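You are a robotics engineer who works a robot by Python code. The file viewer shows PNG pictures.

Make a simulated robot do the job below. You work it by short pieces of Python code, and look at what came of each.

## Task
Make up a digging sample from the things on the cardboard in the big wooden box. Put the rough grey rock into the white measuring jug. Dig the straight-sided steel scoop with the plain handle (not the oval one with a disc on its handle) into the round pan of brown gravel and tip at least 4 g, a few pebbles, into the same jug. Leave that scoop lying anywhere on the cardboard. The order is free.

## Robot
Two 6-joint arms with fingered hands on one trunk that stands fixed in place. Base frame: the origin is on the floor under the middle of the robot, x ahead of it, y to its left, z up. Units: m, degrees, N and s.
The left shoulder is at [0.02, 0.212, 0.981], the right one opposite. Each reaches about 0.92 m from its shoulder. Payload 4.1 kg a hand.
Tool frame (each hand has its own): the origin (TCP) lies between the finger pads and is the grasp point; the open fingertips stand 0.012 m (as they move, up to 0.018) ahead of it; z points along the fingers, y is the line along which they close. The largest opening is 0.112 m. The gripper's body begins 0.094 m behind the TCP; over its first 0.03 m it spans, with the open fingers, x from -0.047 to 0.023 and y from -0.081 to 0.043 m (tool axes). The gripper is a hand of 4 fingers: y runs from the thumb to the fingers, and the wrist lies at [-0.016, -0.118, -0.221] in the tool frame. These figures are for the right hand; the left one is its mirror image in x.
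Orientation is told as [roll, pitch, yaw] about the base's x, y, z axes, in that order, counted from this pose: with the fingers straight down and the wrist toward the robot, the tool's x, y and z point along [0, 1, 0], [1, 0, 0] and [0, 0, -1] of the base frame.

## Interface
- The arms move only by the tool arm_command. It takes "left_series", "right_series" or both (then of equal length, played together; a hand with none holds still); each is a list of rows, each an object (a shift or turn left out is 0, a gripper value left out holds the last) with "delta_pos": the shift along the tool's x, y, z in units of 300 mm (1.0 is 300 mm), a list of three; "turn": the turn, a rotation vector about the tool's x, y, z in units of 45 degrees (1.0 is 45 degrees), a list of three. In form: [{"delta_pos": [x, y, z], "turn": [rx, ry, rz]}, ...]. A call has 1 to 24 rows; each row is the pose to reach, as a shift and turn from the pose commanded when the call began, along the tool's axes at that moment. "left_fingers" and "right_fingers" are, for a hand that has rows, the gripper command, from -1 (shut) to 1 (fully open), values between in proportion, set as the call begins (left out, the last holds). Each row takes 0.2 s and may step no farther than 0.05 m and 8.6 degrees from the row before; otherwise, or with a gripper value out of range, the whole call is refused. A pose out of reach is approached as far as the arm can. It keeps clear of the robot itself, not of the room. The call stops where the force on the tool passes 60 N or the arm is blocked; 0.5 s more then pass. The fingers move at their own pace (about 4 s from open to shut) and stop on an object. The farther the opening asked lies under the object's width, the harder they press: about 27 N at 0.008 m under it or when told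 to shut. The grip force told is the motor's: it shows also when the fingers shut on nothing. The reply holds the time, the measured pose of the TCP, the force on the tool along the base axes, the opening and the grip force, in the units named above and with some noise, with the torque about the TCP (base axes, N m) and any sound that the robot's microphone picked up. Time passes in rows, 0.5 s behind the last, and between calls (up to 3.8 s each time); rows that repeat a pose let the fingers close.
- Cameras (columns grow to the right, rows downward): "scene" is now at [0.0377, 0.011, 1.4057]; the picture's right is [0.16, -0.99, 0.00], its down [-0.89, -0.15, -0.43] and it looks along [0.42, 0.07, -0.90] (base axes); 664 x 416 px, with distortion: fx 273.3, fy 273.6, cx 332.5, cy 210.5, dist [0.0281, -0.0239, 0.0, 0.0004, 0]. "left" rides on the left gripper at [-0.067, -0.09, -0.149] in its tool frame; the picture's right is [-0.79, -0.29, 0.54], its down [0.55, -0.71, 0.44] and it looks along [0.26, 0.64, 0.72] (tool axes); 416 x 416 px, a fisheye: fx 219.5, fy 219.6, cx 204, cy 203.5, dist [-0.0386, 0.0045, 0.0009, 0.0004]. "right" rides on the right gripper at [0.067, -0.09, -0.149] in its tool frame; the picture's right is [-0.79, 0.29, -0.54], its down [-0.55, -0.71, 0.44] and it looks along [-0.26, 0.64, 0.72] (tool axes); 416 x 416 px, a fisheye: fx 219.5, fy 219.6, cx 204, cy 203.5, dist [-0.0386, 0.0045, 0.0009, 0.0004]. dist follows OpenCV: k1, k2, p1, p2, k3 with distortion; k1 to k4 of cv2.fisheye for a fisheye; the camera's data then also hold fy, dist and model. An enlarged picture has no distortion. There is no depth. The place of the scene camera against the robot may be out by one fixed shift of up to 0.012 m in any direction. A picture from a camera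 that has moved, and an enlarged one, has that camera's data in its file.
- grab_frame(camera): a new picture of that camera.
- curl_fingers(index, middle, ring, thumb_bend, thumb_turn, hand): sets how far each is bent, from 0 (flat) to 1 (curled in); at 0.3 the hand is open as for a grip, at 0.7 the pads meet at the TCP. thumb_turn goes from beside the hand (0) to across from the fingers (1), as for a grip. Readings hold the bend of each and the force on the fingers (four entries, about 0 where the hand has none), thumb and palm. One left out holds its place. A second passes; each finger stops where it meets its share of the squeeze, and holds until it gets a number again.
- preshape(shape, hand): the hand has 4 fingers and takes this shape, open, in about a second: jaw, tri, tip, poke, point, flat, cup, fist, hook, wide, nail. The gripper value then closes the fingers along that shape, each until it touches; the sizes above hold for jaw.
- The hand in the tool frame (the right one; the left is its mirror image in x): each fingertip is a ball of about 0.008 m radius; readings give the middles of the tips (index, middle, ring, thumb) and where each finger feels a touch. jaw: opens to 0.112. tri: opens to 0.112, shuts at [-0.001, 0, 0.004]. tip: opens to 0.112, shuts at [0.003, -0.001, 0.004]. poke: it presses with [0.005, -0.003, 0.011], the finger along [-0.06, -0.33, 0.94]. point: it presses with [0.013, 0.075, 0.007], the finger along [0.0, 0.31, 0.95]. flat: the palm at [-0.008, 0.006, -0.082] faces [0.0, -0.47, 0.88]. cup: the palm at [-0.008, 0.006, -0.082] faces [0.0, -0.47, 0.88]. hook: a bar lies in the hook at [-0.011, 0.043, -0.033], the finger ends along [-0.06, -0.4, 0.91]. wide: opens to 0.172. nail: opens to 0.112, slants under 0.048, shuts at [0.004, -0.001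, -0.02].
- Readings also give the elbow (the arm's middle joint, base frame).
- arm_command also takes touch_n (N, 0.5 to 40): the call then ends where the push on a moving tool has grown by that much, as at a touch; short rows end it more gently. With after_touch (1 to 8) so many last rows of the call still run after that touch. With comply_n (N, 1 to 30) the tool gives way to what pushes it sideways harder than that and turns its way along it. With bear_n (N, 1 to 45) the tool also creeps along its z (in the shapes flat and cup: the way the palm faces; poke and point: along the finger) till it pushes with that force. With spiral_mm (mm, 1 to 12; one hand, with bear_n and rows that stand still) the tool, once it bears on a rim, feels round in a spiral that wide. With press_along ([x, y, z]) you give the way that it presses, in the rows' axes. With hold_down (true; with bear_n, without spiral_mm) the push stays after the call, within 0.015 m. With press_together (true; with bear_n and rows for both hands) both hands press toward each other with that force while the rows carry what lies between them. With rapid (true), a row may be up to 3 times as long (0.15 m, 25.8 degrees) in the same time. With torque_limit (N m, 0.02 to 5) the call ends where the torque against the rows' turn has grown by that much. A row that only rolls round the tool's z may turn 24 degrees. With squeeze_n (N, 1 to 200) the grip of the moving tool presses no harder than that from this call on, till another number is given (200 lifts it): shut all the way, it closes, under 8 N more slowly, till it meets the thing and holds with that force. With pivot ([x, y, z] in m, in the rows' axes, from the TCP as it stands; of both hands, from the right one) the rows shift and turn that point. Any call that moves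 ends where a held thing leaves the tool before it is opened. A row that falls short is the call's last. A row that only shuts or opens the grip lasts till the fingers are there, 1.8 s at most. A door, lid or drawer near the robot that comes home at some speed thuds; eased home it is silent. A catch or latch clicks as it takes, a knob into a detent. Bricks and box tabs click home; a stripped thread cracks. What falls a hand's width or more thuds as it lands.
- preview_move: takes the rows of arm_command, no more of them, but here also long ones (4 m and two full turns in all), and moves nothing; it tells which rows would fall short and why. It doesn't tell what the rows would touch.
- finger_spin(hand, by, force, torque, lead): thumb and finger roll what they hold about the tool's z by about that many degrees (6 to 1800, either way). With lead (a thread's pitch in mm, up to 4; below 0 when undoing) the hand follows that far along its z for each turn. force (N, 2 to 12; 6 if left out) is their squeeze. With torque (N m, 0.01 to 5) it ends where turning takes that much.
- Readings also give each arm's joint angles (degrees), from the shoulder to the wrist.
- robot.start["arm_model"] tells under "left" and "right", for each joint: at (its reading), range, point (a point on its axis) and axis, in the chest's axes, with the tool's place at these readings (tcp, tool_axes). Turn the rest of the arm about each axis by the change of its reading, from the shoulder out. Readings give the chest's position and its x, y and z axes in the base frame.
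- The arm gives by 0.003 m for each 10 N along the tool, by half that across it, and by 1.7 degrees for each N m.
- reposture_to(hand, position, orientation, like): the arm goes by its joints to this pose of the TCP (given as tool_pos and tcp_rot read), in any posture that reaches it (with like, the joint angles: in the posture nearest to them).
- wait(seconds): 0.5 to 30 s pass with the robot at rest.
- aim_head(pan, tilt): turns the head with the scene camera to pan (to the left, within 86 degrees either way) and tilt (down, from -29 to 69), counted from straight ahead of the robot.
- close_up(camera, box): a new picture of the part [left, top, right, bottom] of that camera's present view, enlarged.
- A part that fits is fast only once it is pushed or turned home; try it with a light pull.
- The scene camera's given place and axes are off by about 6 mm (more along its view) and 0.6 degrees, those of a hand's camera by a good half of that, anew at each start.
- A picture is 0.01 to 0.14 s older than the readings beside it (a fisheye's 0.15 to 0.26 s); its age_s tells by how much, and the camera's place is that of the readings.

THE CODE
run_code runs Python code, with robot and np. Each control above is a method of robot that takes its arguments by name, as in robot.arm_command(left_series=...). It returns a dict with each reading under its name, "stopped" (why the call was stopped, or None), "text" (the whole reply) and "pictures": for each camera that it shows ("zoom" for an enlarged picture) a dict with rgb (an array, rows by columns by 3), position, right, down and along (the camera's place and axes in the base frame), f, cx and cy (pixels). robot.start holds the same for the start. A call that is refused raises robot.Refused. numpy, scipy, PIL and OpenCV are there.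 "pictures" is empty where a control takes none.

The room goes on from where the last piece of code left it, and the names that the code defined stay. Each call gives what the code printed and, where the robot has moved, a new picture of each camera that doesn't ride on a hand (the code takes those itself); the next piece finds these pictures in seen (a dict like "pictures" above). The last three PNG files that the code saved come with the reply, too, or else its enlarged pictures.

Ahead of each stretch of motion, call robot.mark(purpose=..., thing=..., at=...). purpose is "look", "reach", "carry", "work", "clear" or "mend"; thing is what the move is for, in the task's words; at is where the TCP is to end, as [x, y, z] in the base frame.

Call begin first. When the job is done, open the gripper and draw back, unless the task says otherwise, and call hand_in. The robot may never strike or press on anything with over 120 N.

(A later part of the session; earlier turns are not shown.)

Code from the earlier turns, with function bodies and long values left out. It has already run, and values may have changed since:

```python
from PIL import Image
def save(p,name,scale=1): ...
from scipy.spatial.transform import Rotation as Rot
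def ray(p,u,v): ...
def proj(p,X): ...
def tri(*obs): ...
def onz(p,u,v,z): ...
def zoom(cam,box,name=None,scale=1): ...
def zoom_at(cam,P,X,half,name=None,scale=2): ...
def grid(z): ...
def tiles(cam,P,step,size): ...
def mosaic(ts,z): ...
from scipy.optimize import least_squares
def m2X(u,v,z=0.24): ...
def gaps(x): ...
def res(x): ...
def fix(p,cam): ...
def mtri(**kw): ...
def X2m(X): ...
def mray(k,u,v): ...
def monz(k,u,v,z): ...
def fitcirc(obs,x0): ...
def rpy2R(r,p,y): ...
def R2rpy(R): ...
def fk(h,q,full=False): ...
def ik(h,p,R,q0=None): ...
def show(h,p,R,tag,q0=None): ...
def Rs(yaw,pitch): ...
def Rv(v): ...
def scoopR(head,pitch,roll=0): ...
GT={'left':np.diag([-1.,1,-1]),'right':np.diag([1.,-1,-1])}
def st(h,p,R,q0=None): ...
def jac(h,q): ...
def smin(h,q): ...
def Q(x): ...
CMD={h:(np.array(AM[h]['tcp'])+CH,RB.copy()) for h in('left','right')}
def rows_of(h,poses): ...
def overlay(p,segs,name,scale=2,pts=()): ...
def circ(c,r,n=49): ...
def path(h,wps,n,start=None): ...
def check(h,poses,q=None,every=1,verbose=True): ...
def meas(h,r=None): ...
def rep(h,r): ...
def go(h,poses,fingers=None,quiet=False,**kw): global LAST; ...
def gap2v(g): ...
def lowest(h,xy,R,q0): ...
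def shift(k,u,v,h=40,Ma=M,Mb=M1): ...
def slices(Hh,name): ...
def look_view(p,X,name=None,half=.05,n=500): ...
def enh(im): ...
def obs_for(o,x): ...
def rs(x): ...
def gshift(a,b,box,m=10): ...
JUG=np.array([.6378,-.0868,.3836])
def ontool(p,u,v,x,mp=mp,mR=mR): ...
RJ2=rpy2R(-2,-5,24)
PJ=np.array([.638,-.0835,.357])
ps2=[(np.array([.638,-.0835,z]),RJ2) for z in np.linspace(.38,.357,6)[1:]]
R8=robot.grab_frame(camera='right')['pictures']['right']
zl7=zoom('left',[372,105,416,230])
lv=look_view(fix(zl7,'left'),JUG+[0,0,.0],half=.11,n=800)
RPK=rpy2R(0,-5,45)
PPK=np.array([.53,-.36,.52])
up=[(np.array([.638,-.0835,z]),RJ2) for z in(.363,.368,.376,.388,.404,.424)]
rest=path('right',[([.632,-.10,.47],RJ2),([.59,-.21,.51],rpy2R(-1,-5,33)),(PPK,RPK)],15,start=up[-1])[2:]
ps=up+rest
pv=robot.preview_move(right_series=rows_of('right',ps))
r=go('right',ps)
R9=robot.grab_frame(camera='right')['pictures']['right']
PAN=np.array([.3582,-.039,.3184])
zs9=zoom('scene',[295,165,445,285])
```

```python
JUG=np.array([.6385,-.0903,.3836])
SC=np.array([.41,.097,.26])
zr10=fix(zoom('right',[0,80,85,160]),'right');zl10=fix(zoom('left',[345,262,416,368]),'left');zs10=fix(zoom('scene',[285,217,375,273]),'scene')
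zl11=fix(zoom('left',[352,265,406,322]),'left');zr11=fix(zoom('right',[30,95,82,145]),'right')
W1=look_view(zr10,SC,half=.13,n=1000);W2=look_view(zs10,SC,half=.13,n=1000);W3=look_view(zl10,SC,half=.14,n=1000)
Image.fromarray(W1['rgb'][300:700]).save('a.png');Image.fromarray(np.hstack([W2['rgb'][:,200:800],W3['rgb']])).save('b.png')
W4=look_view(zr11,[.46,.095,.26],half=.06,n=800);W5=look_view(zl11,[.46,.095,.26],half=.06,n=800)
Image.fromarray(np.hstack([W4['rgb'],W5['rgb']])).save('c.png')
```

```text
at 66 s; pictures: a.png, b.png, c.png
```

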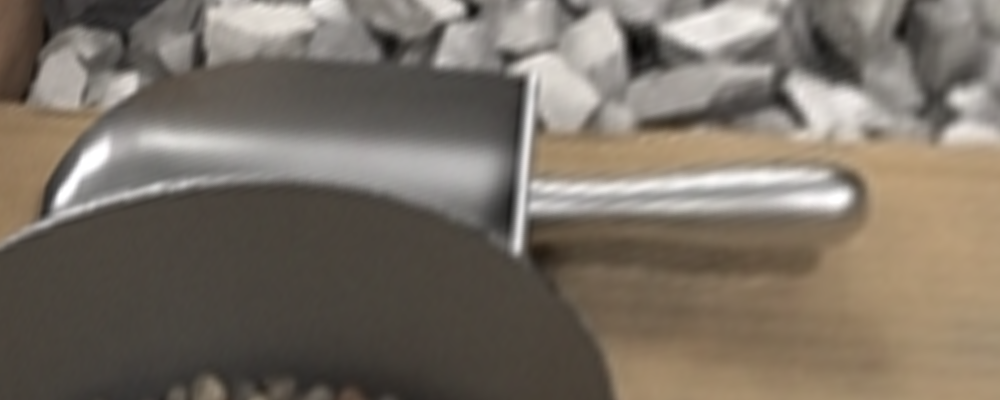

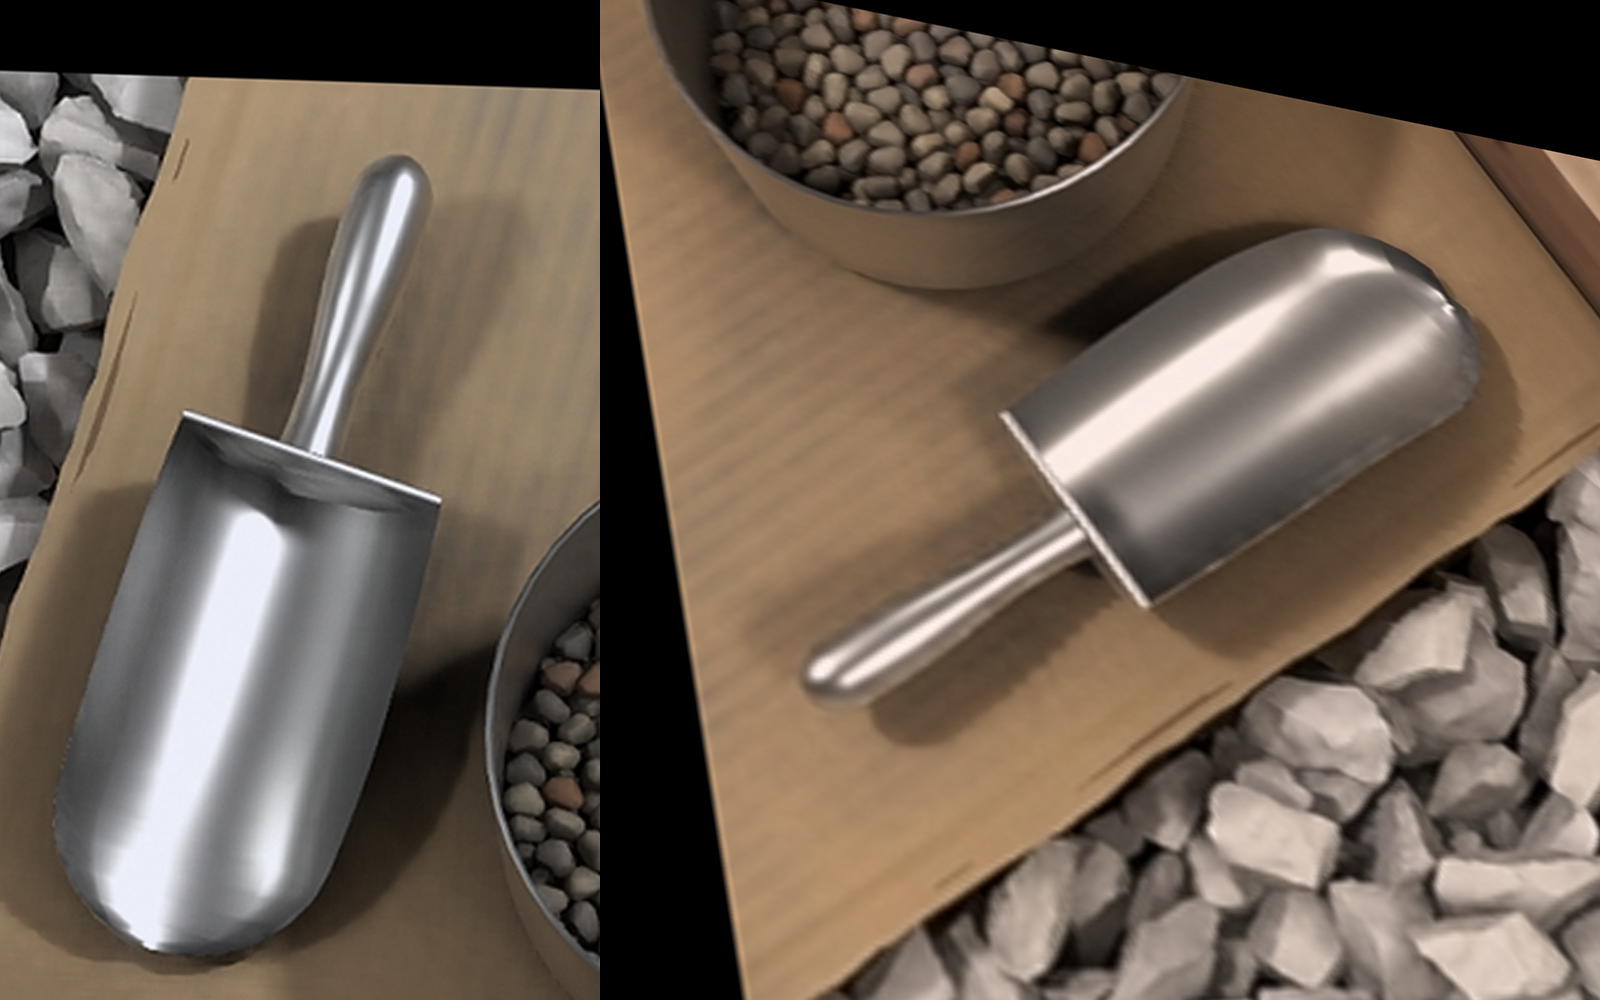

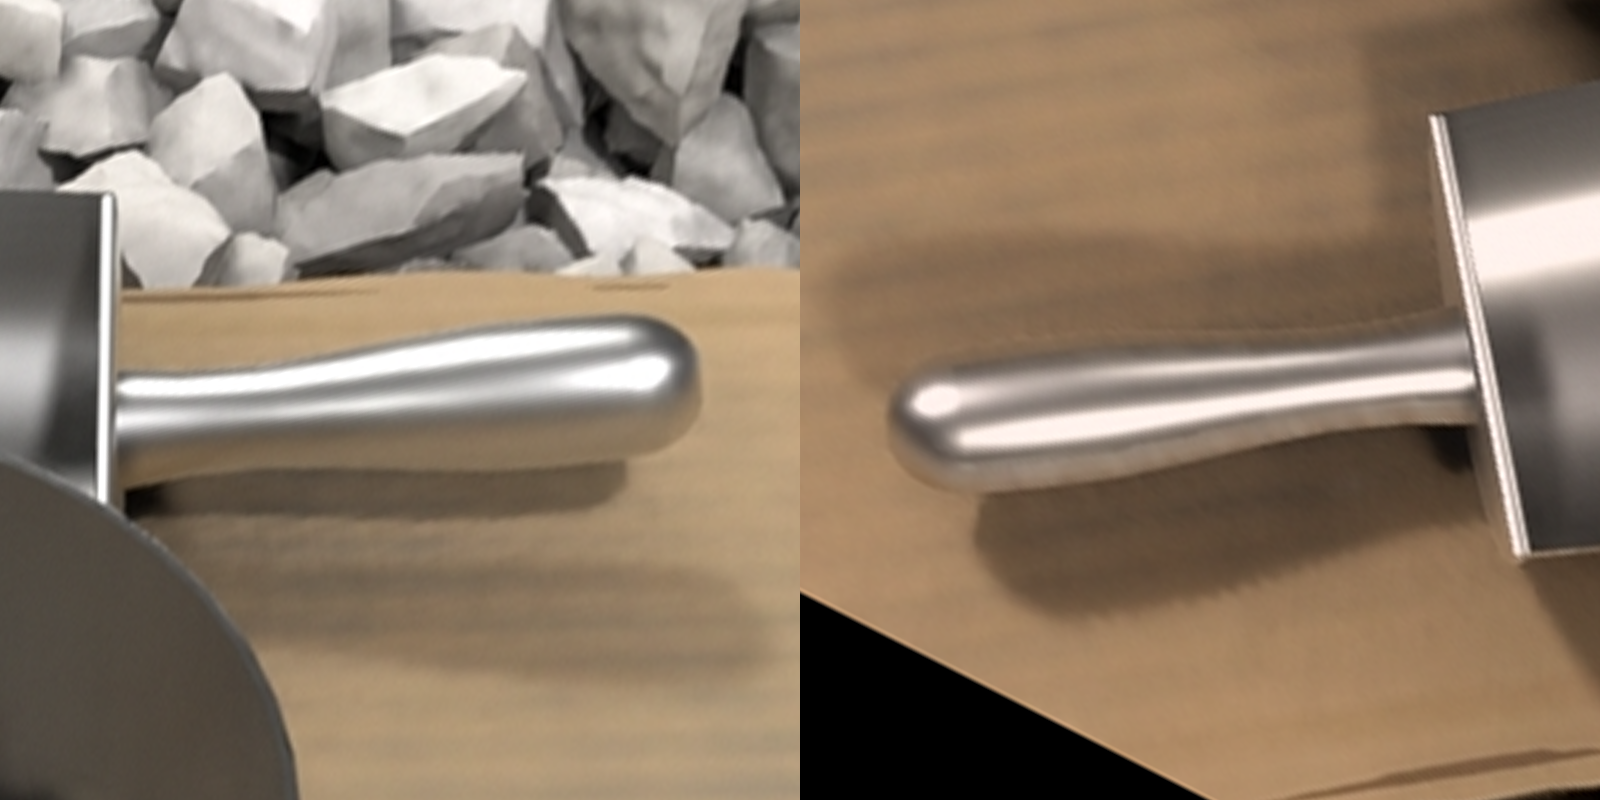

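```python
ball=tri((W4,632,386),(W5,155,427),(W2,598,189));root=tri((W4,122,428),(W5,668,364));waist=tri((W4,250,420),(W5,545,381))
bl=tri((W4,108,195),(W5,722,556),(W2,384,412));br=tri((W5,637,116),(W2,641,500))
print('ball',ball,'\nroot',root,'\nwaist',waist,'\nbl',bl,'\nbr',br)
print('tipnick',tri((W2,352,948),(W3,853,305)))
print('tipmid',tri((W2,368,953),(W3,845,292)))
print('left shoulder',tri((W1,215,365),(W3,838,425)))
for u,v in((215,365),(150,385),(100,420),(60,470),(42,510)):
    o,d=ray(W1,u,v)
    print((u,v),[ (np.round(o+d*(z-o[2])/d[2],3),np.round(proj(W3,o+d*(z-o[2])/d[2])[0]+[600,0])) for z in (.275,.26,.245)])
```

```text
ball (array([0.4966, 0.0907, 0.2642]), [2.3, 0.9, 2.5]) 
root (array([0.4186, 0.0979, 0.2557]), [0.4, 0.4]) 
waist (array([0.4377, 0.0965, 0.2568]), [0.2, 0.2]) 
bl (array([0.4202, 0.1301, 0.276 ]), [1.7, 0.3, 1.4]) 
br (array([0.4159, 0.0612, 0.2654]), [0.3, 0.3])
tipnick (array([0.2891, 0.1111, 0.2415]), [1.9, 1.9])
tipmid (array([0.2886, 0.1068, 0.2422]), [1.9, 1.9])
left shoulder (array([0.3294, 0.1406, 0.2723]), [3.5, 3.5])
(215, 365) [(array([0.333, 0.135, 0.275]), array([1406.,  425.])), (array([0.33 , 0.156, 0.26 ]), array([1452.,  486.])), (array([0.327, 0.176, 0.245]), array([1496.,  545.]))]
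(150, 385) [(array([0.317, 0.127, 0.275]), array([1430.,  365.])), (array([0.313, 0.146, 0.26 ]), array([1476.,  425.])), (array([0.31 , 0.166, 0.245]), array([1521.,  482.]))]
(100, 420) [(array([0.306, 0.111, 0.275]), array([1425.,  299.])), (array([0.302, 0.131, 0.26 ]), array([1471.,  358.])), (array([0.298, 0.15 , 0.245]), array([1515.,  414.]))]
(60, 470) [(array([0.298, 0.091, 0.275]), array([1397.,  229.])), (array([0.294, 0.109, 0.26 ]), array([1442.,  286.])), (array([0.289, 0.128, 0.245]), array([1485.,  340.]))]
(42, 510) [(array([0.296, 0.075, 0.275]), array([1367.,  183.])), (array([0.292, 0.093, 0.26 ]), array([1411.,  239.])), (array([0.287, 0.111, 0.245]), array([1454.,  292.]))]
at 66 s; pictures: none, as the robot has not moved
```

```python
ROOT=np.array([.4186,.0979,.2557]);RS0=scoopR(175.4,0,-8.7)
hax=np.array([.078,-.0065,.0062]);hax/=np.linalg.norm(hax)
RT=scoopR(175.3,9,-8)@GT['left'];PT_=ROOT+hax*.028-RT[:,2]*.0025
GR=RS0.T@RT;GP=RS0.T@(PT_-ROOT);TIPS=np.array([.130,0,-.0175])
print(PT_,R2rpy(RT),GP)
def tool_from_tip(tip,head,pitch,roll=0):
    R=scoopR(head,pitch,roll);return np.array(tip)+R@(GP-TIPS),R@GR
def hd(head): return np.array([np.cos(np.radians(head)),np.sin(np.radians(head)),0])
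pre=(PT_+[0,0,.05],RT)
ps=path('left',[([.50,.17,.46],rpy2R(0,-5,-45)),pre],16)
q=check('left',ps+[(PT_+[0,0,.025],RT),(PT_,RT)],every=2)
def st2(p,R,q0):
    q,e=ik('left',p,R,q0)
    return '%26s'%(('x%d'%e) if e>.5 else ' '.join('%d'%a for a in q[[1,3,4,5,6]])+' %.2f'%smin('left',q))
for roll in(0,-12,12):
  print('roll',roll,'cols heading 225..285')
  for pt,z in((-10,.425),(0,.41),(12,.395),(25,.385),(40,.378),(52,.375)):
    print(pt,*[st2(*tool_from_tip([*(JUG-hd(H_)*.008)[:2],z],H_,pt,roll),Q([0,100,50,30,-25,-70])) for H_ in(225,240,250,260,270,285)])
```

```text
[0.446  0.0953 0.2604] [  9.087    7.9009 -93.4405] [-0.0275 -0.0003  0.0047]
0 [0.57  0.252 0.613] [-0. -0. -1.] [  7.  61. 100.  28. -24. -45.] e0.0 dq3 s0.038 step 0.005 1.0
2 [0.557 0.238 0.587] [-1. -1. -8.] [  8.  65. 104.  11. -28. -34.] e0.0 dq9 s0.058 step 0.020 4.5
4 [0.536 0.213 0.542] [ -1.  -3. -21.] [ 11.  70. 107.  -8. -34. -30.] e0.0 dq9 s0.081 step 0.030 6.9
6 [0.511 0.184 0.487] [ -0.  -4. -37.] [ 15.  78. 105. -26. -35. -32.] e0.0 dq9 s0.078 step 0.034 8.4
8 [0.488 0.154 0.429] [  1.  -5. -55.] [ 18.  86.  98. -44. -31. -34.] e0.0 dq8 s0.062 step 0.034 8.8
10 [0.468 0.128 0.377] [  5.  -2. -71.] [ 17.  94.  90. -55. -24. -39.] e0.0 dq4 s0.046 step 0.029 8.5
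12 [0.454 0.108 0.337] [  8.   4. -85.] [ 15. 101.  82. -59. -17. -45.] e0.0 dq3 s0.033 step 0.022 6.8
14 [0.447 0.097 0.314] [  9.   7. -92.] [ 13. 105.  78. -62. -13. -48.] e0.0 dq2 s0.026 step 0.010 3.4
16 [0.446 0.095 0.285] [  9.   8. -93.] [ 15. 110.  70. -74. -11. -40.] e0.0 dq11 s0.019 step 0.025 0.0
17 [0.446 0.095 0.26 ] [  9.   8. -93.] [ 19. 115.  62. -95. -11. -22.] e0.0 dq22 s0.010 step 0.025 0.0
roll 0 cols heading 225..285
-10                        x63                        x24       113 28 -55 5 29 0.00    106 29 131 -7 -156 0.02     102 41 77 -16 -86 0.02     101 54 66 -31 -57 0.04
0                        x43                         x8                         x5   105 30 100 -17 -125 0.02     103 40 82 -26 -95 0.03     102 48 81 -39 -75 0.05
12                        x20                        x11   110 18 106 -22 -146 0.02    107 28 90 -30 -119 0.03    106 34 88 -38 -106 0.04     107 35 93 -50 -95 0.05
25                        x14    115 9 100 -25 -154 0.01    112 17 90 -34 -134 0.02    113 18 91 -43 -126 0.03    115 15 95 -52 -123 0.02                         x5
40    114 17 67 -25 -135 0.02                         x1                         x7                        x14                        x23                        x38
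52    117 22 53 -40 -125 0.03                        x12                        x23                        x35                        x48                        x68
roll -12 cols heading 225..285
-10                        x85                        x52                        x29                        x20   108 24 142 -23 -158 0.03   101 42 108 -24 -106 0.04
0                        x65                        x58                        x33                        x10   109 18 128 -34 -148 0.02   103 35 112 -37 -112 0.04
12                        x43                        x38                        x22                        x12                         x4   113 12 118 -55 -127 0.02
25                        x39                        x26                        x22                        x20                        x20                        x23
40                        x21                        x27                        x32                        x38                        x45                        x57
52                        x21                        x36                        x47                        x59                        x70                        x88
roll 12 cols heading 225..285
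-10                        x48                         x5      109 37 2 -13 -26 0.03     105 49 21 -25 -36 0.04     104 56 32 -35 -36 0.05     105 60 48 -47 -33 0.06
0                        x30                         x0     107 38 28 -17 -57 0.02     104 48 36 -29 -55 0.04     104 53 45 -39 -53 0.05     105 54 61 -50 -51 0.06
12                        x10     109 29 36 -14 -79 0.01     106 41 41 -27 -75 0.03     105 46 49 -37 -73 0.05     106 47 58 -45 -72 0.05     108 44 74 -55 -71 0.06
25     112 27 14 -14 -75 0.02     108 38 37 -30 -86 0.04     107 41 48 -39 -88 0.05     108 40 59 -46 -89 0.05     110 37 69 -53 -91 0.05     115 25 85 -64 -96 0.04
40     109 42 19 -37 -86 0.05     110 39 42 -44 -97 0.05    113 33 55 -50 -103 0.05    116 24 68 -55 -110 0.04                         x7                        x25
52     111 44 22 -50 -95 0.06    116 32 45 -53 -107 0.05                         x6                        x17                        x30                        x52
at 66 s; pictures: none, as the robot has not moved
```

```python
RT=scoopR(175.3,11,-8)@GT['left'];PT_=ROOT+hax*.028-RT[:,2]*.002
GR=RS0.T@RT;GP=RS0.T@(PT_-ROOT)
pre=(PT_+[0,0,.045],RT)
ps=path('left',[([.495,.16,.45],rpy2R(3,0,-50)),pre],18)
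dn=[(PT_+[0,0,dz],RT) for dz in(.03,.015,0,-.004)]
q=check('left',ps+dn,every=3)
pv=robot.preview_move(left_series=rows_of('left',ps+dn));print(pv['text'])
assert 'fall short' not in pv['text']
robot.mark(purpose='reach',thing='straight-sided steel scoop',at=PT_.tolist())
r=go('left',ps,fingers=gap2v(.042))
L2=robot.grab_frame(camera='left')['pictures']['left']
mp,mR=meas('left')
def scoop_lines(R,o):
    a=np.linspace(-np.pi/2,np.pi/2,15)
    back=np.stack([0*a,.035*np.sin(a),.0155-.034*np.cos(a)],1)
    lip=np.stack([.085+.045*np.cos(a)**.6,.035*np.sin(a),.0155-.033*np.cos(a)],1)
    return [s@R.T+o for s in(np.vstack([back,back[:1]]),np.vstack([back[:1],lip,back[-1:]]),np.array([[0,0,0],[-.078,-.001,.0062]]))]
overlay(fix(L2,'left'),scoop_lines(RS0,ROOT)+[circ(PAN,.0775)],'l.png',2,pts=[mp+mR@np.array(t) for t in r['left_fingertips']])
zl12=zoom_at('left',L2,ROOT+hax*.03+[0,0,.015],62);overlay(fix(zl12,'left'),scoop_lines(RS0,ROOT),'b.png',2,pts=[mp+mR@np.array(t) for t in r['left_fingertips']])
zr12=fix(zoom('right',[20,65,100,145]),'right');overlay(look_view(zr12,[.45,.095,.29],half=.08,n=800),scoop_lines(RS0,ROOT),'c.png',1,pts=[mp+mR@np.array(t) for t in r['left_fingertips']])
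```

```text
0 [0.571 0.253 0.614] [-0. -0. -1.] [  7.  61.  99.  29. -23. -46.] e0.0 dq2 s0.037 step 0.004 0.8
3 [0.552 0.23  0.578] [  0.  -0. -12.] [  7.  66. 104.  10. -28. -36.] e0.0 dq7 s0.057 step 0.020 4.8
6 [0.521 0.193 0.513] [  1.  -0. -31.] [ 10.  74. 105. -11. -31. -36.] e0.0 dq7 s0.077 step 0.029 7.2
9 [0.49  0.153 0.436] [  3.   0. -54.] [ 13.  85.  98. -31. -28. -42.] e0.0 dq6 s0.064 step 0.031 7.8
12 [0.464 0.12  0.364] [  7.   3. -76.] [ 13.  96.  88. -45. -21. -50.] e0.0 dq4 s0.046 step 0.025 6.9
15 [0.449 0.1   0.316] [ 11.   7. -90.] [ 13. 104.  79. -53. -15. -55.] e0.0 dq3 s0.033 step 0.014 4.0
18 [0.446 0.095 0.29 ] [ 11.   8. -93.] [ 14. 109.  73. -61. -13. -52.] e0.0 dq5 s0.026 step 0.015 0.0
21 [0.446 0.095 0.256] [ 11.   8. -93.] [ 18. 116.  62. -81. -12. -35.] e0.0 dq3 s0.016 step 0.004 0.0
every row is in reach
left fingertips at the last pose, as now bent (base frame): [[0.432, 0.034, 0.241], [0.454, 0.031, 0.245], [0.476, 0.029, 0.253], [0.45, 0.159, 0.262]]
stopped None t 73.9
  left_tool_pos [0.4459, 0.0942, 0.3038]
  left_tcp_rot [11.3, 8.0, -93.3]
  left_force [0.3, -0.3, 0.4]
  left_wrist_torque [-0.01, 0.0, -0.01]
  left_finger_gap 0.0415
  left_gripper_force 0.0
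  left_shape jaw
  left_bend [0.55, 0.55, 0.55, 0.55, 1.0]
  left_finger forces [0.0, 0.1, 0.0, 0.0, 0.0, 0.0]
  left_fingertips [[-0.0089, 0.0293, 0.0054], [0.0112, 0.0294, 0.004], [0.0309, 0.0295, 0.0003], [0.0005, -0.0304, 0.0033]]
  left_joint angles [12.2, 106.5, 0.0, 76.2, -55.5, -13.6, -56.1]
  left joints allow a turn about the tool's z of [0.0, -80.0]
err mm [-0.1 -1.1 -1.1] deg 0.3
at 75 s; pictures: scene, l.png, b.png, c.png
```

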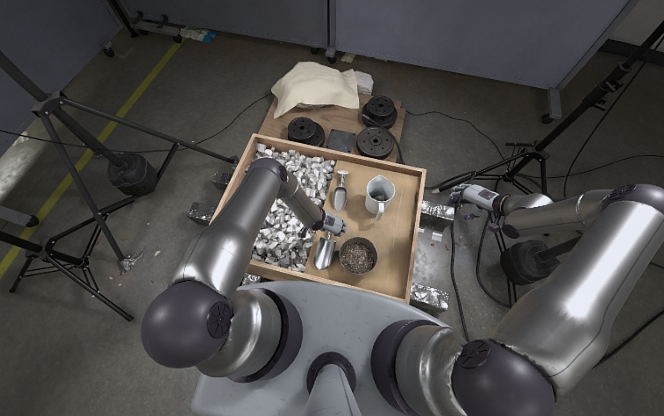

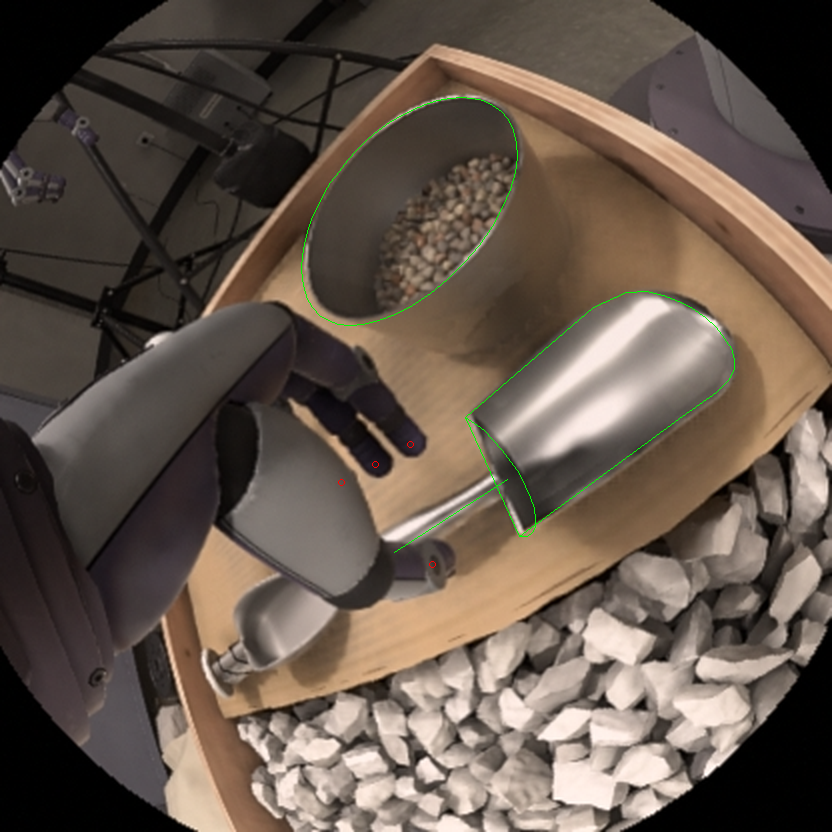

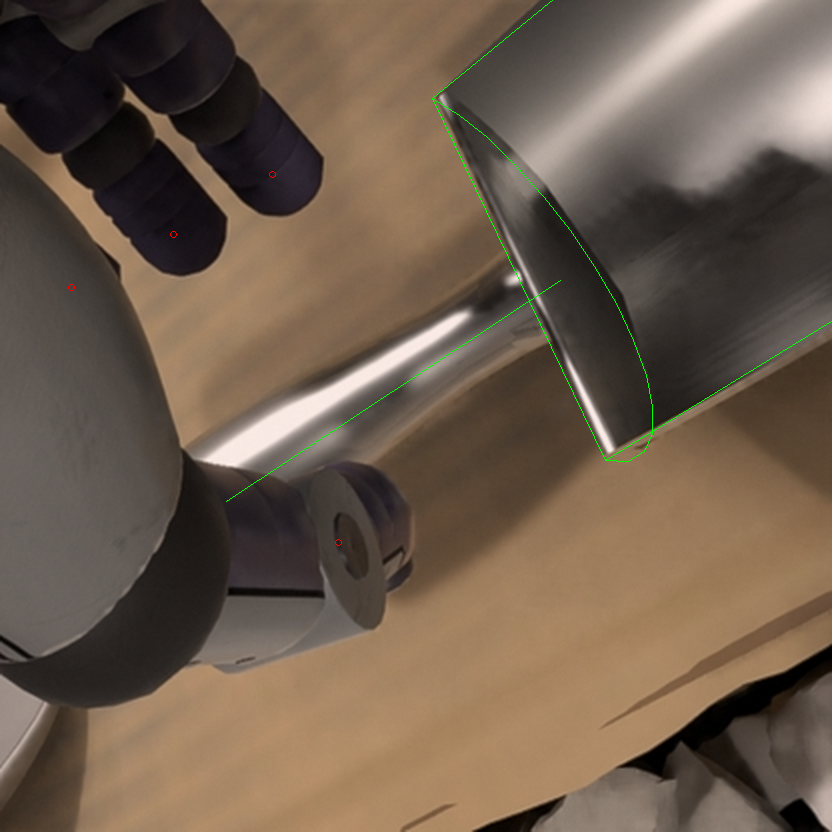

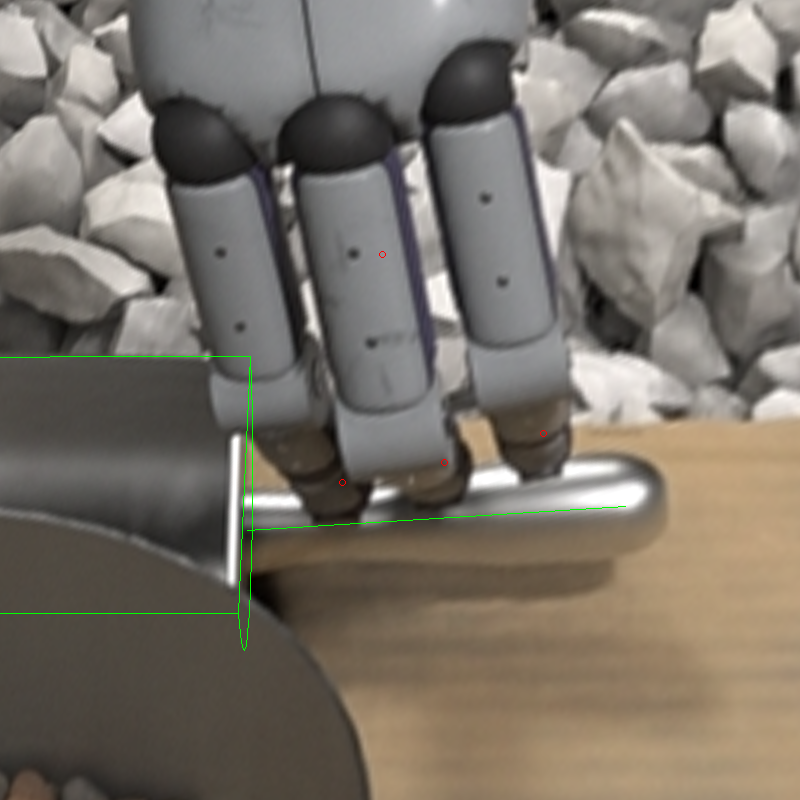

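```python
PG3=PT_+[0,0,.0005]
robot.mark(purpose='reach',thing='straight-sided steel scoop',at=PG3.tolist())
r=go('left',path('left',[(PG3,RT)],6),quiet=True)
print(r['stopped'],r['left_force'],r['left_finger forces'])
if not r['stopped'] and max(r['left_finger forces'])<1.5:
    r=go('left',[CMD['left']]*3,fingers=-1)
def lookL(RS=None,O=None,extra=(),at=None,half=.14,rbox=(0,50,110,160)):
    mp,mR=meas('left')
    if RS is None: RS=mR@GR.T;O=mp-RS@GP
    L=robot.grab_frame(camera='left')['pictures']['left']
    ln=scoop_lines(RS,O)+list(extra)
    overlay(fix(L,'left'),ln,'l.png',2)
    zl=zoom('left',[180,110,390,320]);overlay(fix(zl,'left'),ln,'b.png',2)
    zr=fix(zoom('right',rbox),'right');lv=look_view(zr,O if at is None else at,half=half,n=800);overlay(lv,ln,'c.png',1)
    return L,zl,lv
L3,zl13,lv13=lookL(RS0,ROOT)
```

```text
err mm [-0.3 -0.3 -1.1] deg 0.2
None [-0.7, -0.9, 0.7] [0.0, 0.0, 0.0, 0.0, 0.0, 0.0]
stopped None t 79.0
  left_tool_pos [0.4459, 0.095, 0.2592]
  left_tcp_rot [11.3, 7.9, -93.1]
  left_force [0.2, -1.3, 0.5]
  left_mean force [0.1, 0.03, 0.05]
  left_wrist_torque [0.0, -0.02, 0.03]
  left_finger_gap 0.0054
  left_gripper_force 21.8
  left_shape jaw
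  left_bend [0.71, 0.72, 0.69, 0.68, 1.0]
  left_finger forces [2.1, 0.0, 0.0, 0.1, 0.3, 0.0]
  left_fingertips [[-0.0055, 0.0046, 0.003], [0.011, 0.0034, 0.0009], [0.0297, 0.0101, -0.0012], [-0.0005, -0.0037, -0.0014]]
  left_touch [[-0.0091, 0.0097, -0.0195], None, None, None]
  left_joint angles [17.2, 114.7, 0.0, 63.8, -77.4, -12.0, -38.7]
  left joints allow a turn about the tool's z of [0.0, 0.0]
err mm [-0.1 -0.3 -1.2] deg 0.2
at 80 s; pictures: scene, l.png, b.png, c.png
```

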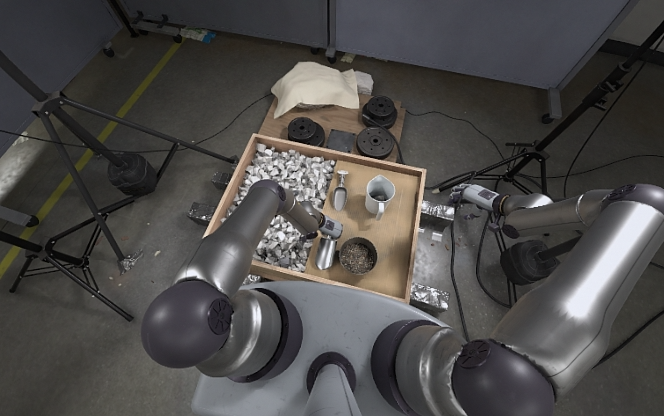

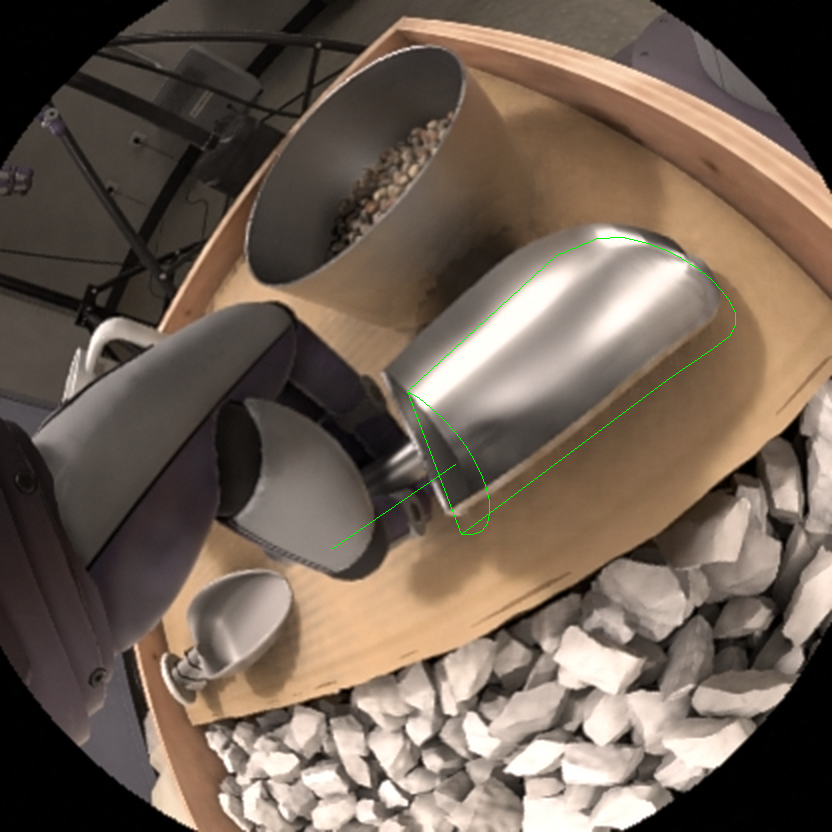

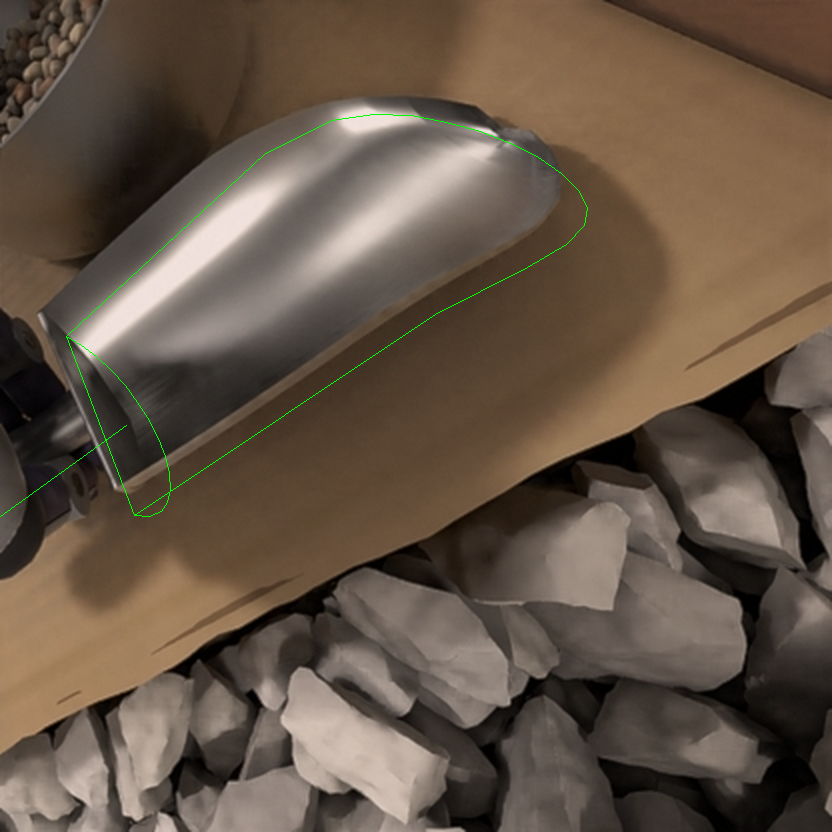

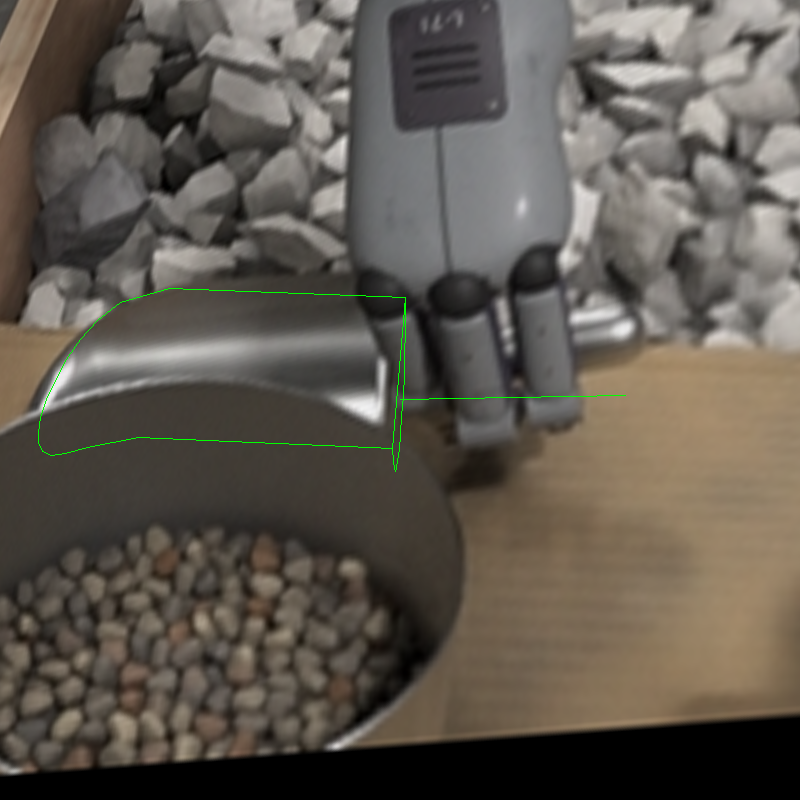

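```python
def fit_scoop(obs,R,o,w=0.0):
    def r_(x):
        Rr=Rot.from_rotvec(x[3:]).as_matrix()@R;e=[]
        for p,X,(u,v) in obs:
            oo,d=ray(p,u,v);P=Rr@np.array(X)+o+x[:3]-oo;e+=list((P-d*(P@d))*1000)
        return np.concatenate([e,x*w])
    s=least_squares(r_,np.zeros(6));return Rot.from_rotvec(s.x[3:]).as_matrix()@R,o+s.x[:3],np.round(np.linalg.norm(s.fun[:-6].reshape(-1,3),axis=1),1)
BL=RS0.T@(np.array([.4205,.1303,.2762])-ROOT);BR=RS0.T@(np.array([.4159,.0612,.2654])-ROOT);NICK=RS0.T@(np.array([.2891,.1111,.2415])-ROOT);BALL=RS0.T@(np.array([.4966,.0912,.2622])-ROOT)
print(BL,BR,NICK,BALL)
Z=fix(zl13,'left')
Rn,On,e=fit_scoop([(Z,BR,(41/2,314/2)),(Z,BL,(119/2,490/2)),(Z,NICK,(502/2,126/2)),(lv13,BALL,(613,328)),(lv13,BR,(380,420))],RS0,ROOT,2)
mp,mR=meas('left')
print(e,On,Rot.from_matrix(Rn).as_euler('ZYX',degrees=True),'root tool',mR.T@(On-mp),'ball tool',mR.T@(On+Rn@BALL-mp),'nick',On+Rn@NICK)
GRp=GT['left'].copy();GPp=np.array([-.028,-.012,-.060])
def tft(tip,head,pitch,roll,GP_,GR_):
    R=scoopR(head,pitch,roll);return np.array(tip)+R@(GP_-TIPS),R@GR_
for roll in(-15,0,15):
  print('fist roll',roll,'cols 135..210')
  for s_,z,pt in((0,.265,45),(.02,.243,48),(.055,.243,39),(.073,.26,29),(.06,.33,3),(.03,.37,-10)):
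    print(pt,*[st2(*tft([*(PAN+hd(H_)*s_)[:2],z],H_,pt,roll,GPp,GRp),Q([0,105,85,-30,-40,-70])) for H_ in(135,150,165,180,195,210)])
for roll in(0,15,30):
  print('fist pour roll',roll,'cols 210..270')
  for pt,z in((-10,.425),(12,.395),(35,.38),(50,.375)):
    print(pt,*[st2(*tft([*(JUG-hd(H_)*.008)[:2],z],H_,pt,roll,GPp,GRp),Q([0,100,50,30,-25,-70])) for H_ in(210,225,240,255,270)])
```

```text
[ 0.0007 -0.0352  0.0154] [-0.0003  0.0349  0.0152] [ 0.1301 -0.0006 -0.0145] [-0.0783 -0.0006  0.0065]
[0.4 1.7 1.  0.5 1.4] [0.4141 0.0957 0.272 ] [179.5357   7.8194  -9.6029] root tool [-0.0287 -0.0007 -0.0188] ball tool [ 0.0497 -0.006  -0.02  ] nick [0.2871 0.0997 0.2403]
fist roll -15 cols 135..210
45    115 70 -50 -33 -88 0.06    115 71 -30 -38 -94 0.08    115 72 -13 -44 -96 0.10      115 72 1 -50 -95 0.09     116 72 16 -55 -93 0.09     117 70 30 -59 -89 0.08
48    117 71 -51 -37 -95 0.06    117 73 -31 -44 -99 0.09                         x3                         x9                        x16                        x22
39    117 70 -50 -29 -90 0.05    117 72 -29 -35 -95 0.08                         x2                         x7                        x14                        x20
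29    117 67 -57 -18 -77 0.03    116 68 -31 -22 -87 0.06    117 69 -12 -28 -91 0.08      117 69 2 -34 -90 0.08                         x1                         x6
3                        x47                        x35                        x20                         x3                         x0                         x3
-10                        x74                        x79                        x65                        x48                        x27                         x3
fist roll 0 cols 135..210
45                         x8    116 65 -70 -36 -69 0.05    115 71 -45 -43 -81 0.07    115 75 -26 -51 -86 0.10    116 77 -11 -60 -85 0.10      117 77 4 -68 -82 0.10
48                        x12                         x3                         x0                         x4                        x11                        x21
39                        x14                         x5                         x1                         x4                        x12                        x22
29                        x18                         x4    117 69 -52 -30 -67 0.05    117 72 -30 -38 -74 0.08                         x2                        x10
3                        x57                        x42                        x24                         x3    114 66 -56 -19 -26 0.03    112 72 -28 -27 -40 0.06
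-10                        x87                        x73                        x55                        x34                        x10      112 64 -76 -19 5 0.03
fist roll 15 cols 135..210
45                        x40                        x23                         x7    117 68 -58 -50 -71 0.07    116 75 -38 -60 -79 0.09                         x1
48                        x41                        x26                        x14                         x9                        x12                        x21
39                        x46                        x30                        x18                        x13                        x16                        x25
29                        x50                        x34                        x19                        x10                        x10                        x18
3                        x79                        x63                        x43                        x23                         x4    116 70 -51 -40 -31 0.06
-10                       x102                        x87                        x67                        x45                        x21      117 59 -82 -34 4 0.03
fist pour roll 0 cols 210..270
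-10                       x131                        x93                        x53                        x16    115 25 130 -1 -145 0.01
12                        x92                        x58                        x25                         x6    111 28 87 -27 -105 0.03
35                        x45                        x29                        x10                         x2                         x2
50                        x20                        x10                         x8                        x13                        x22
fist pour roll 15 cols 210..270
-10                       x130                        x92                        x54                        x21                         x1
12                        x97                        x60                        x28                         x2     114 38 43 -36 -59 0.04
35                        x48                        x22                         x2     114 31 47 -37 -90 0.04     115 31 62 -50 -91 0.04
50                        x18                         x3     116 28 36 -37 -99 0.03                         x0                         x9
fist pour roll 30 cols 210..270
-10                       x137                       x101                        x66                        x39                        x26
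12                       x110                        x73                        x39                        x16                         x9
35                        x65                        x33                         x9     117 37 16 -48 -65 0.05                         x2
50                        x34                        x10      117 36 2 -46 -74 0.05     117 38 25 -55 -83 0.05                         x7
at 80 s; pictures: none, as the robot has not moved
```

```python
RT=scoopR(179,10,-8)@GT['left'];PG4=np.array([.4405,.0965,.2665])
robot.mark(purpose='mend',thing='straight-sided steel scoop',at=PG4.tolist())
ps=[CMD['left']]*2+path('left',[(PG4,RT)],4)
r=go('left',ps,fingers=gap2v(.032))
RS1=scoopR(179.5,0,-8.7);ROOT1=np.array([.417,.096,.2557])
L3,zl13,lv13=lookL(RS1,ROOT1)
mp,mR=meas('left')
zl14=zoom('left',[165,195,265,295]);overlay(fix(zl14,'left'),scoop_lines(RS1,ROOT1),'d.png',2,pts=[mp+mR@np.array(t) for t in r['left_fingertips']])
```

```text
stopped None t 82.4
  left_tool_pos [0.4416, 0.0968, 0.2661]
  left_tcp_rot [10.2, 8.0, -89.8]
  left_force [-0.1, 0.1, 1.1]
  left_wrist_torque [0.0, -0.05, -0.01]
  left_finger_gap 0.0316
  left_gripper_force 0.0
  left_shape jaw
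  left_bend [0.59, 0.59, 0.59, 0.6, 1.0]
  left_finger forces [0.0, 0.0, 0.0, 0.1, 0.0, 0.0]
  left_fingertips [[-0.0084, 0.0231, 0.0037], [0.0109, 0.0236, 0.0038], [0.0301, 0.0255, 0.0001], [-0.0001, -0.0252, 0.0045]]
  left_joint angles [15.1, 113.0, 0.0, 67.2, -62.5, -12.5, -47.9]
  left joints allow a turn about the tool's z of [0.0, -50.0]
err mm [ 1.1  0.3 -0.4] deg 0.3
at 84 s; pictures: scene, b.png, c.png, d.png
```

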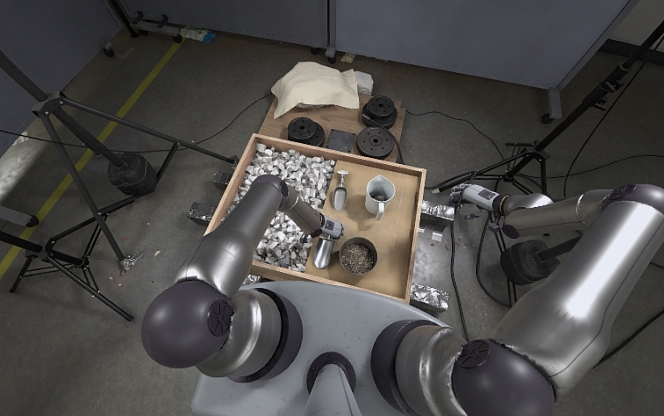

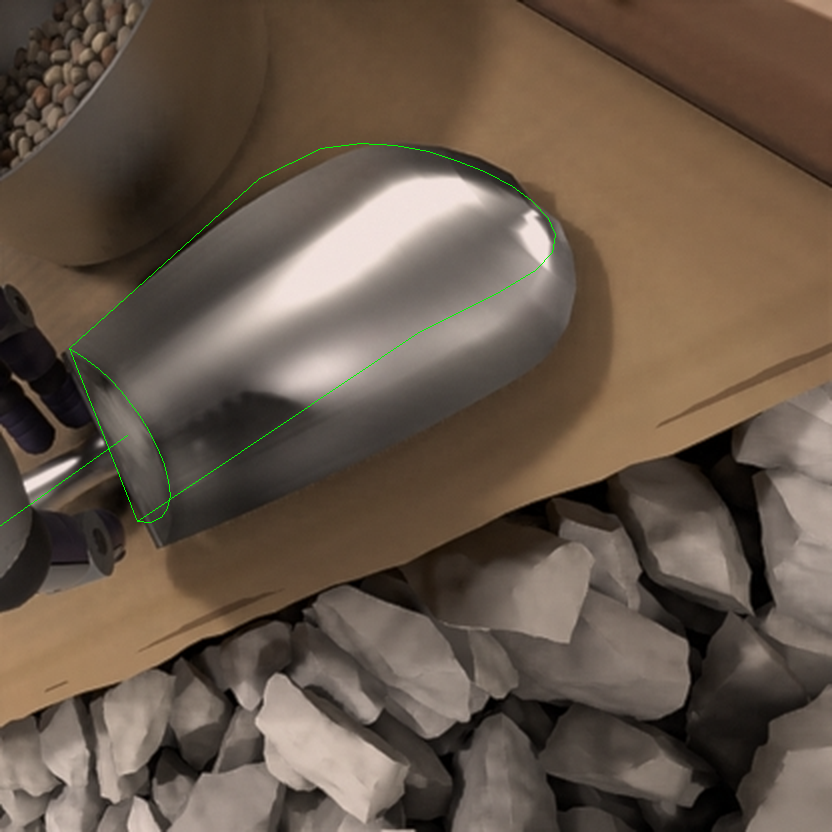

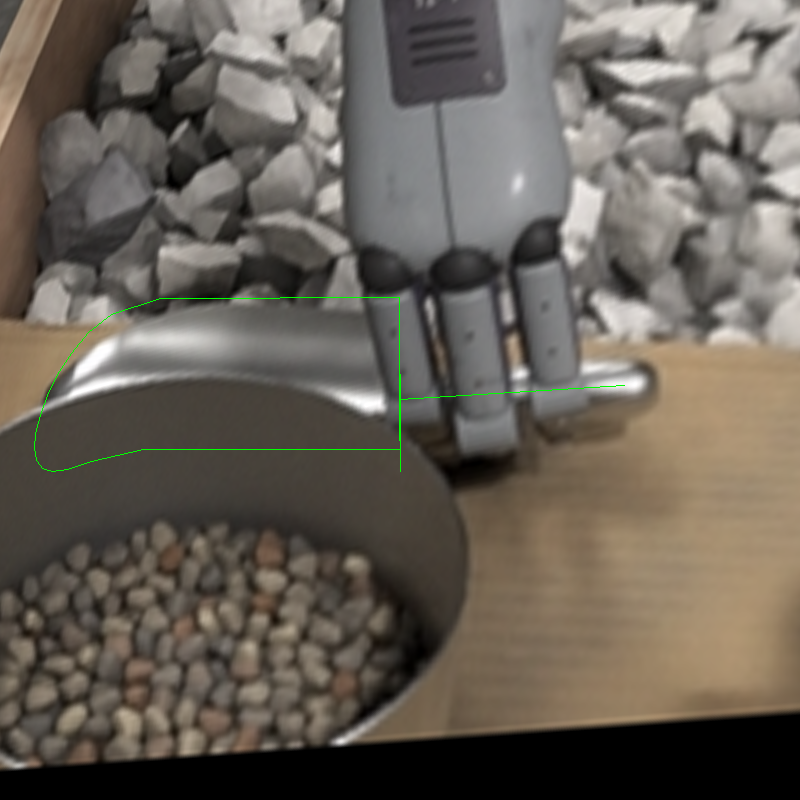

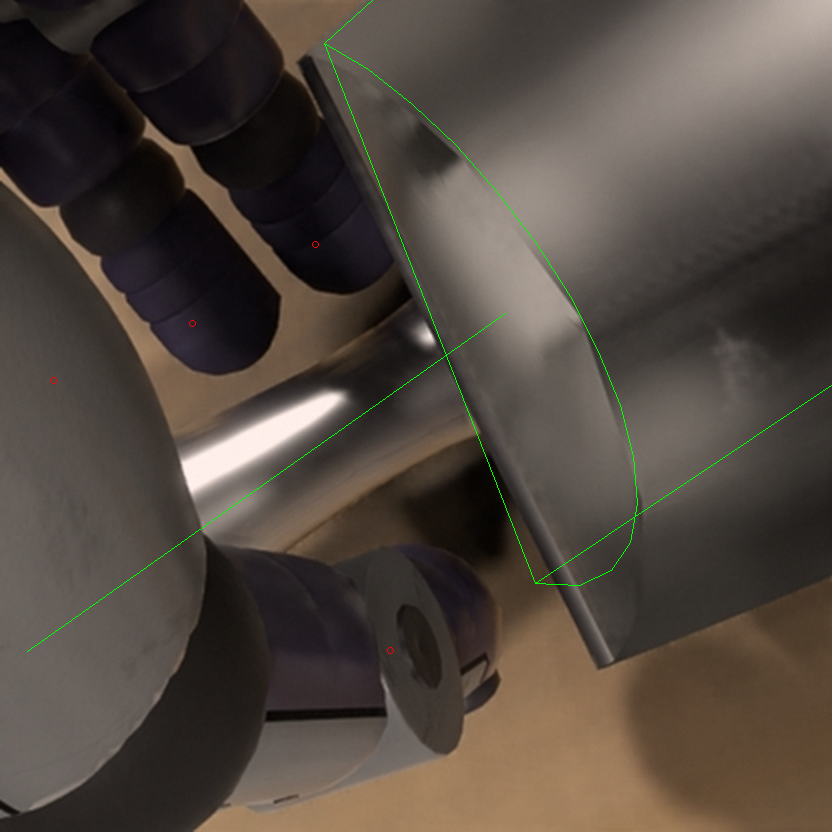

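```python
L3,zl13,lv13=lookL(RS1,ROOT1)
zl14=zoom('left',[165,195,265,295]);overlay(fix(zl14,'left'),scoop_lines(RS1,ROOT1),'d.png',2,pts=[mp+mR@np.array(t) for t in r['left_fingertips']])
zs14=zoom('scene',[285,217,375,273],'e.png',1.5)
Image.open('b.png').save('b.png')
```

```text
at 89 s; pictures: d.png, e.png, b.png
```

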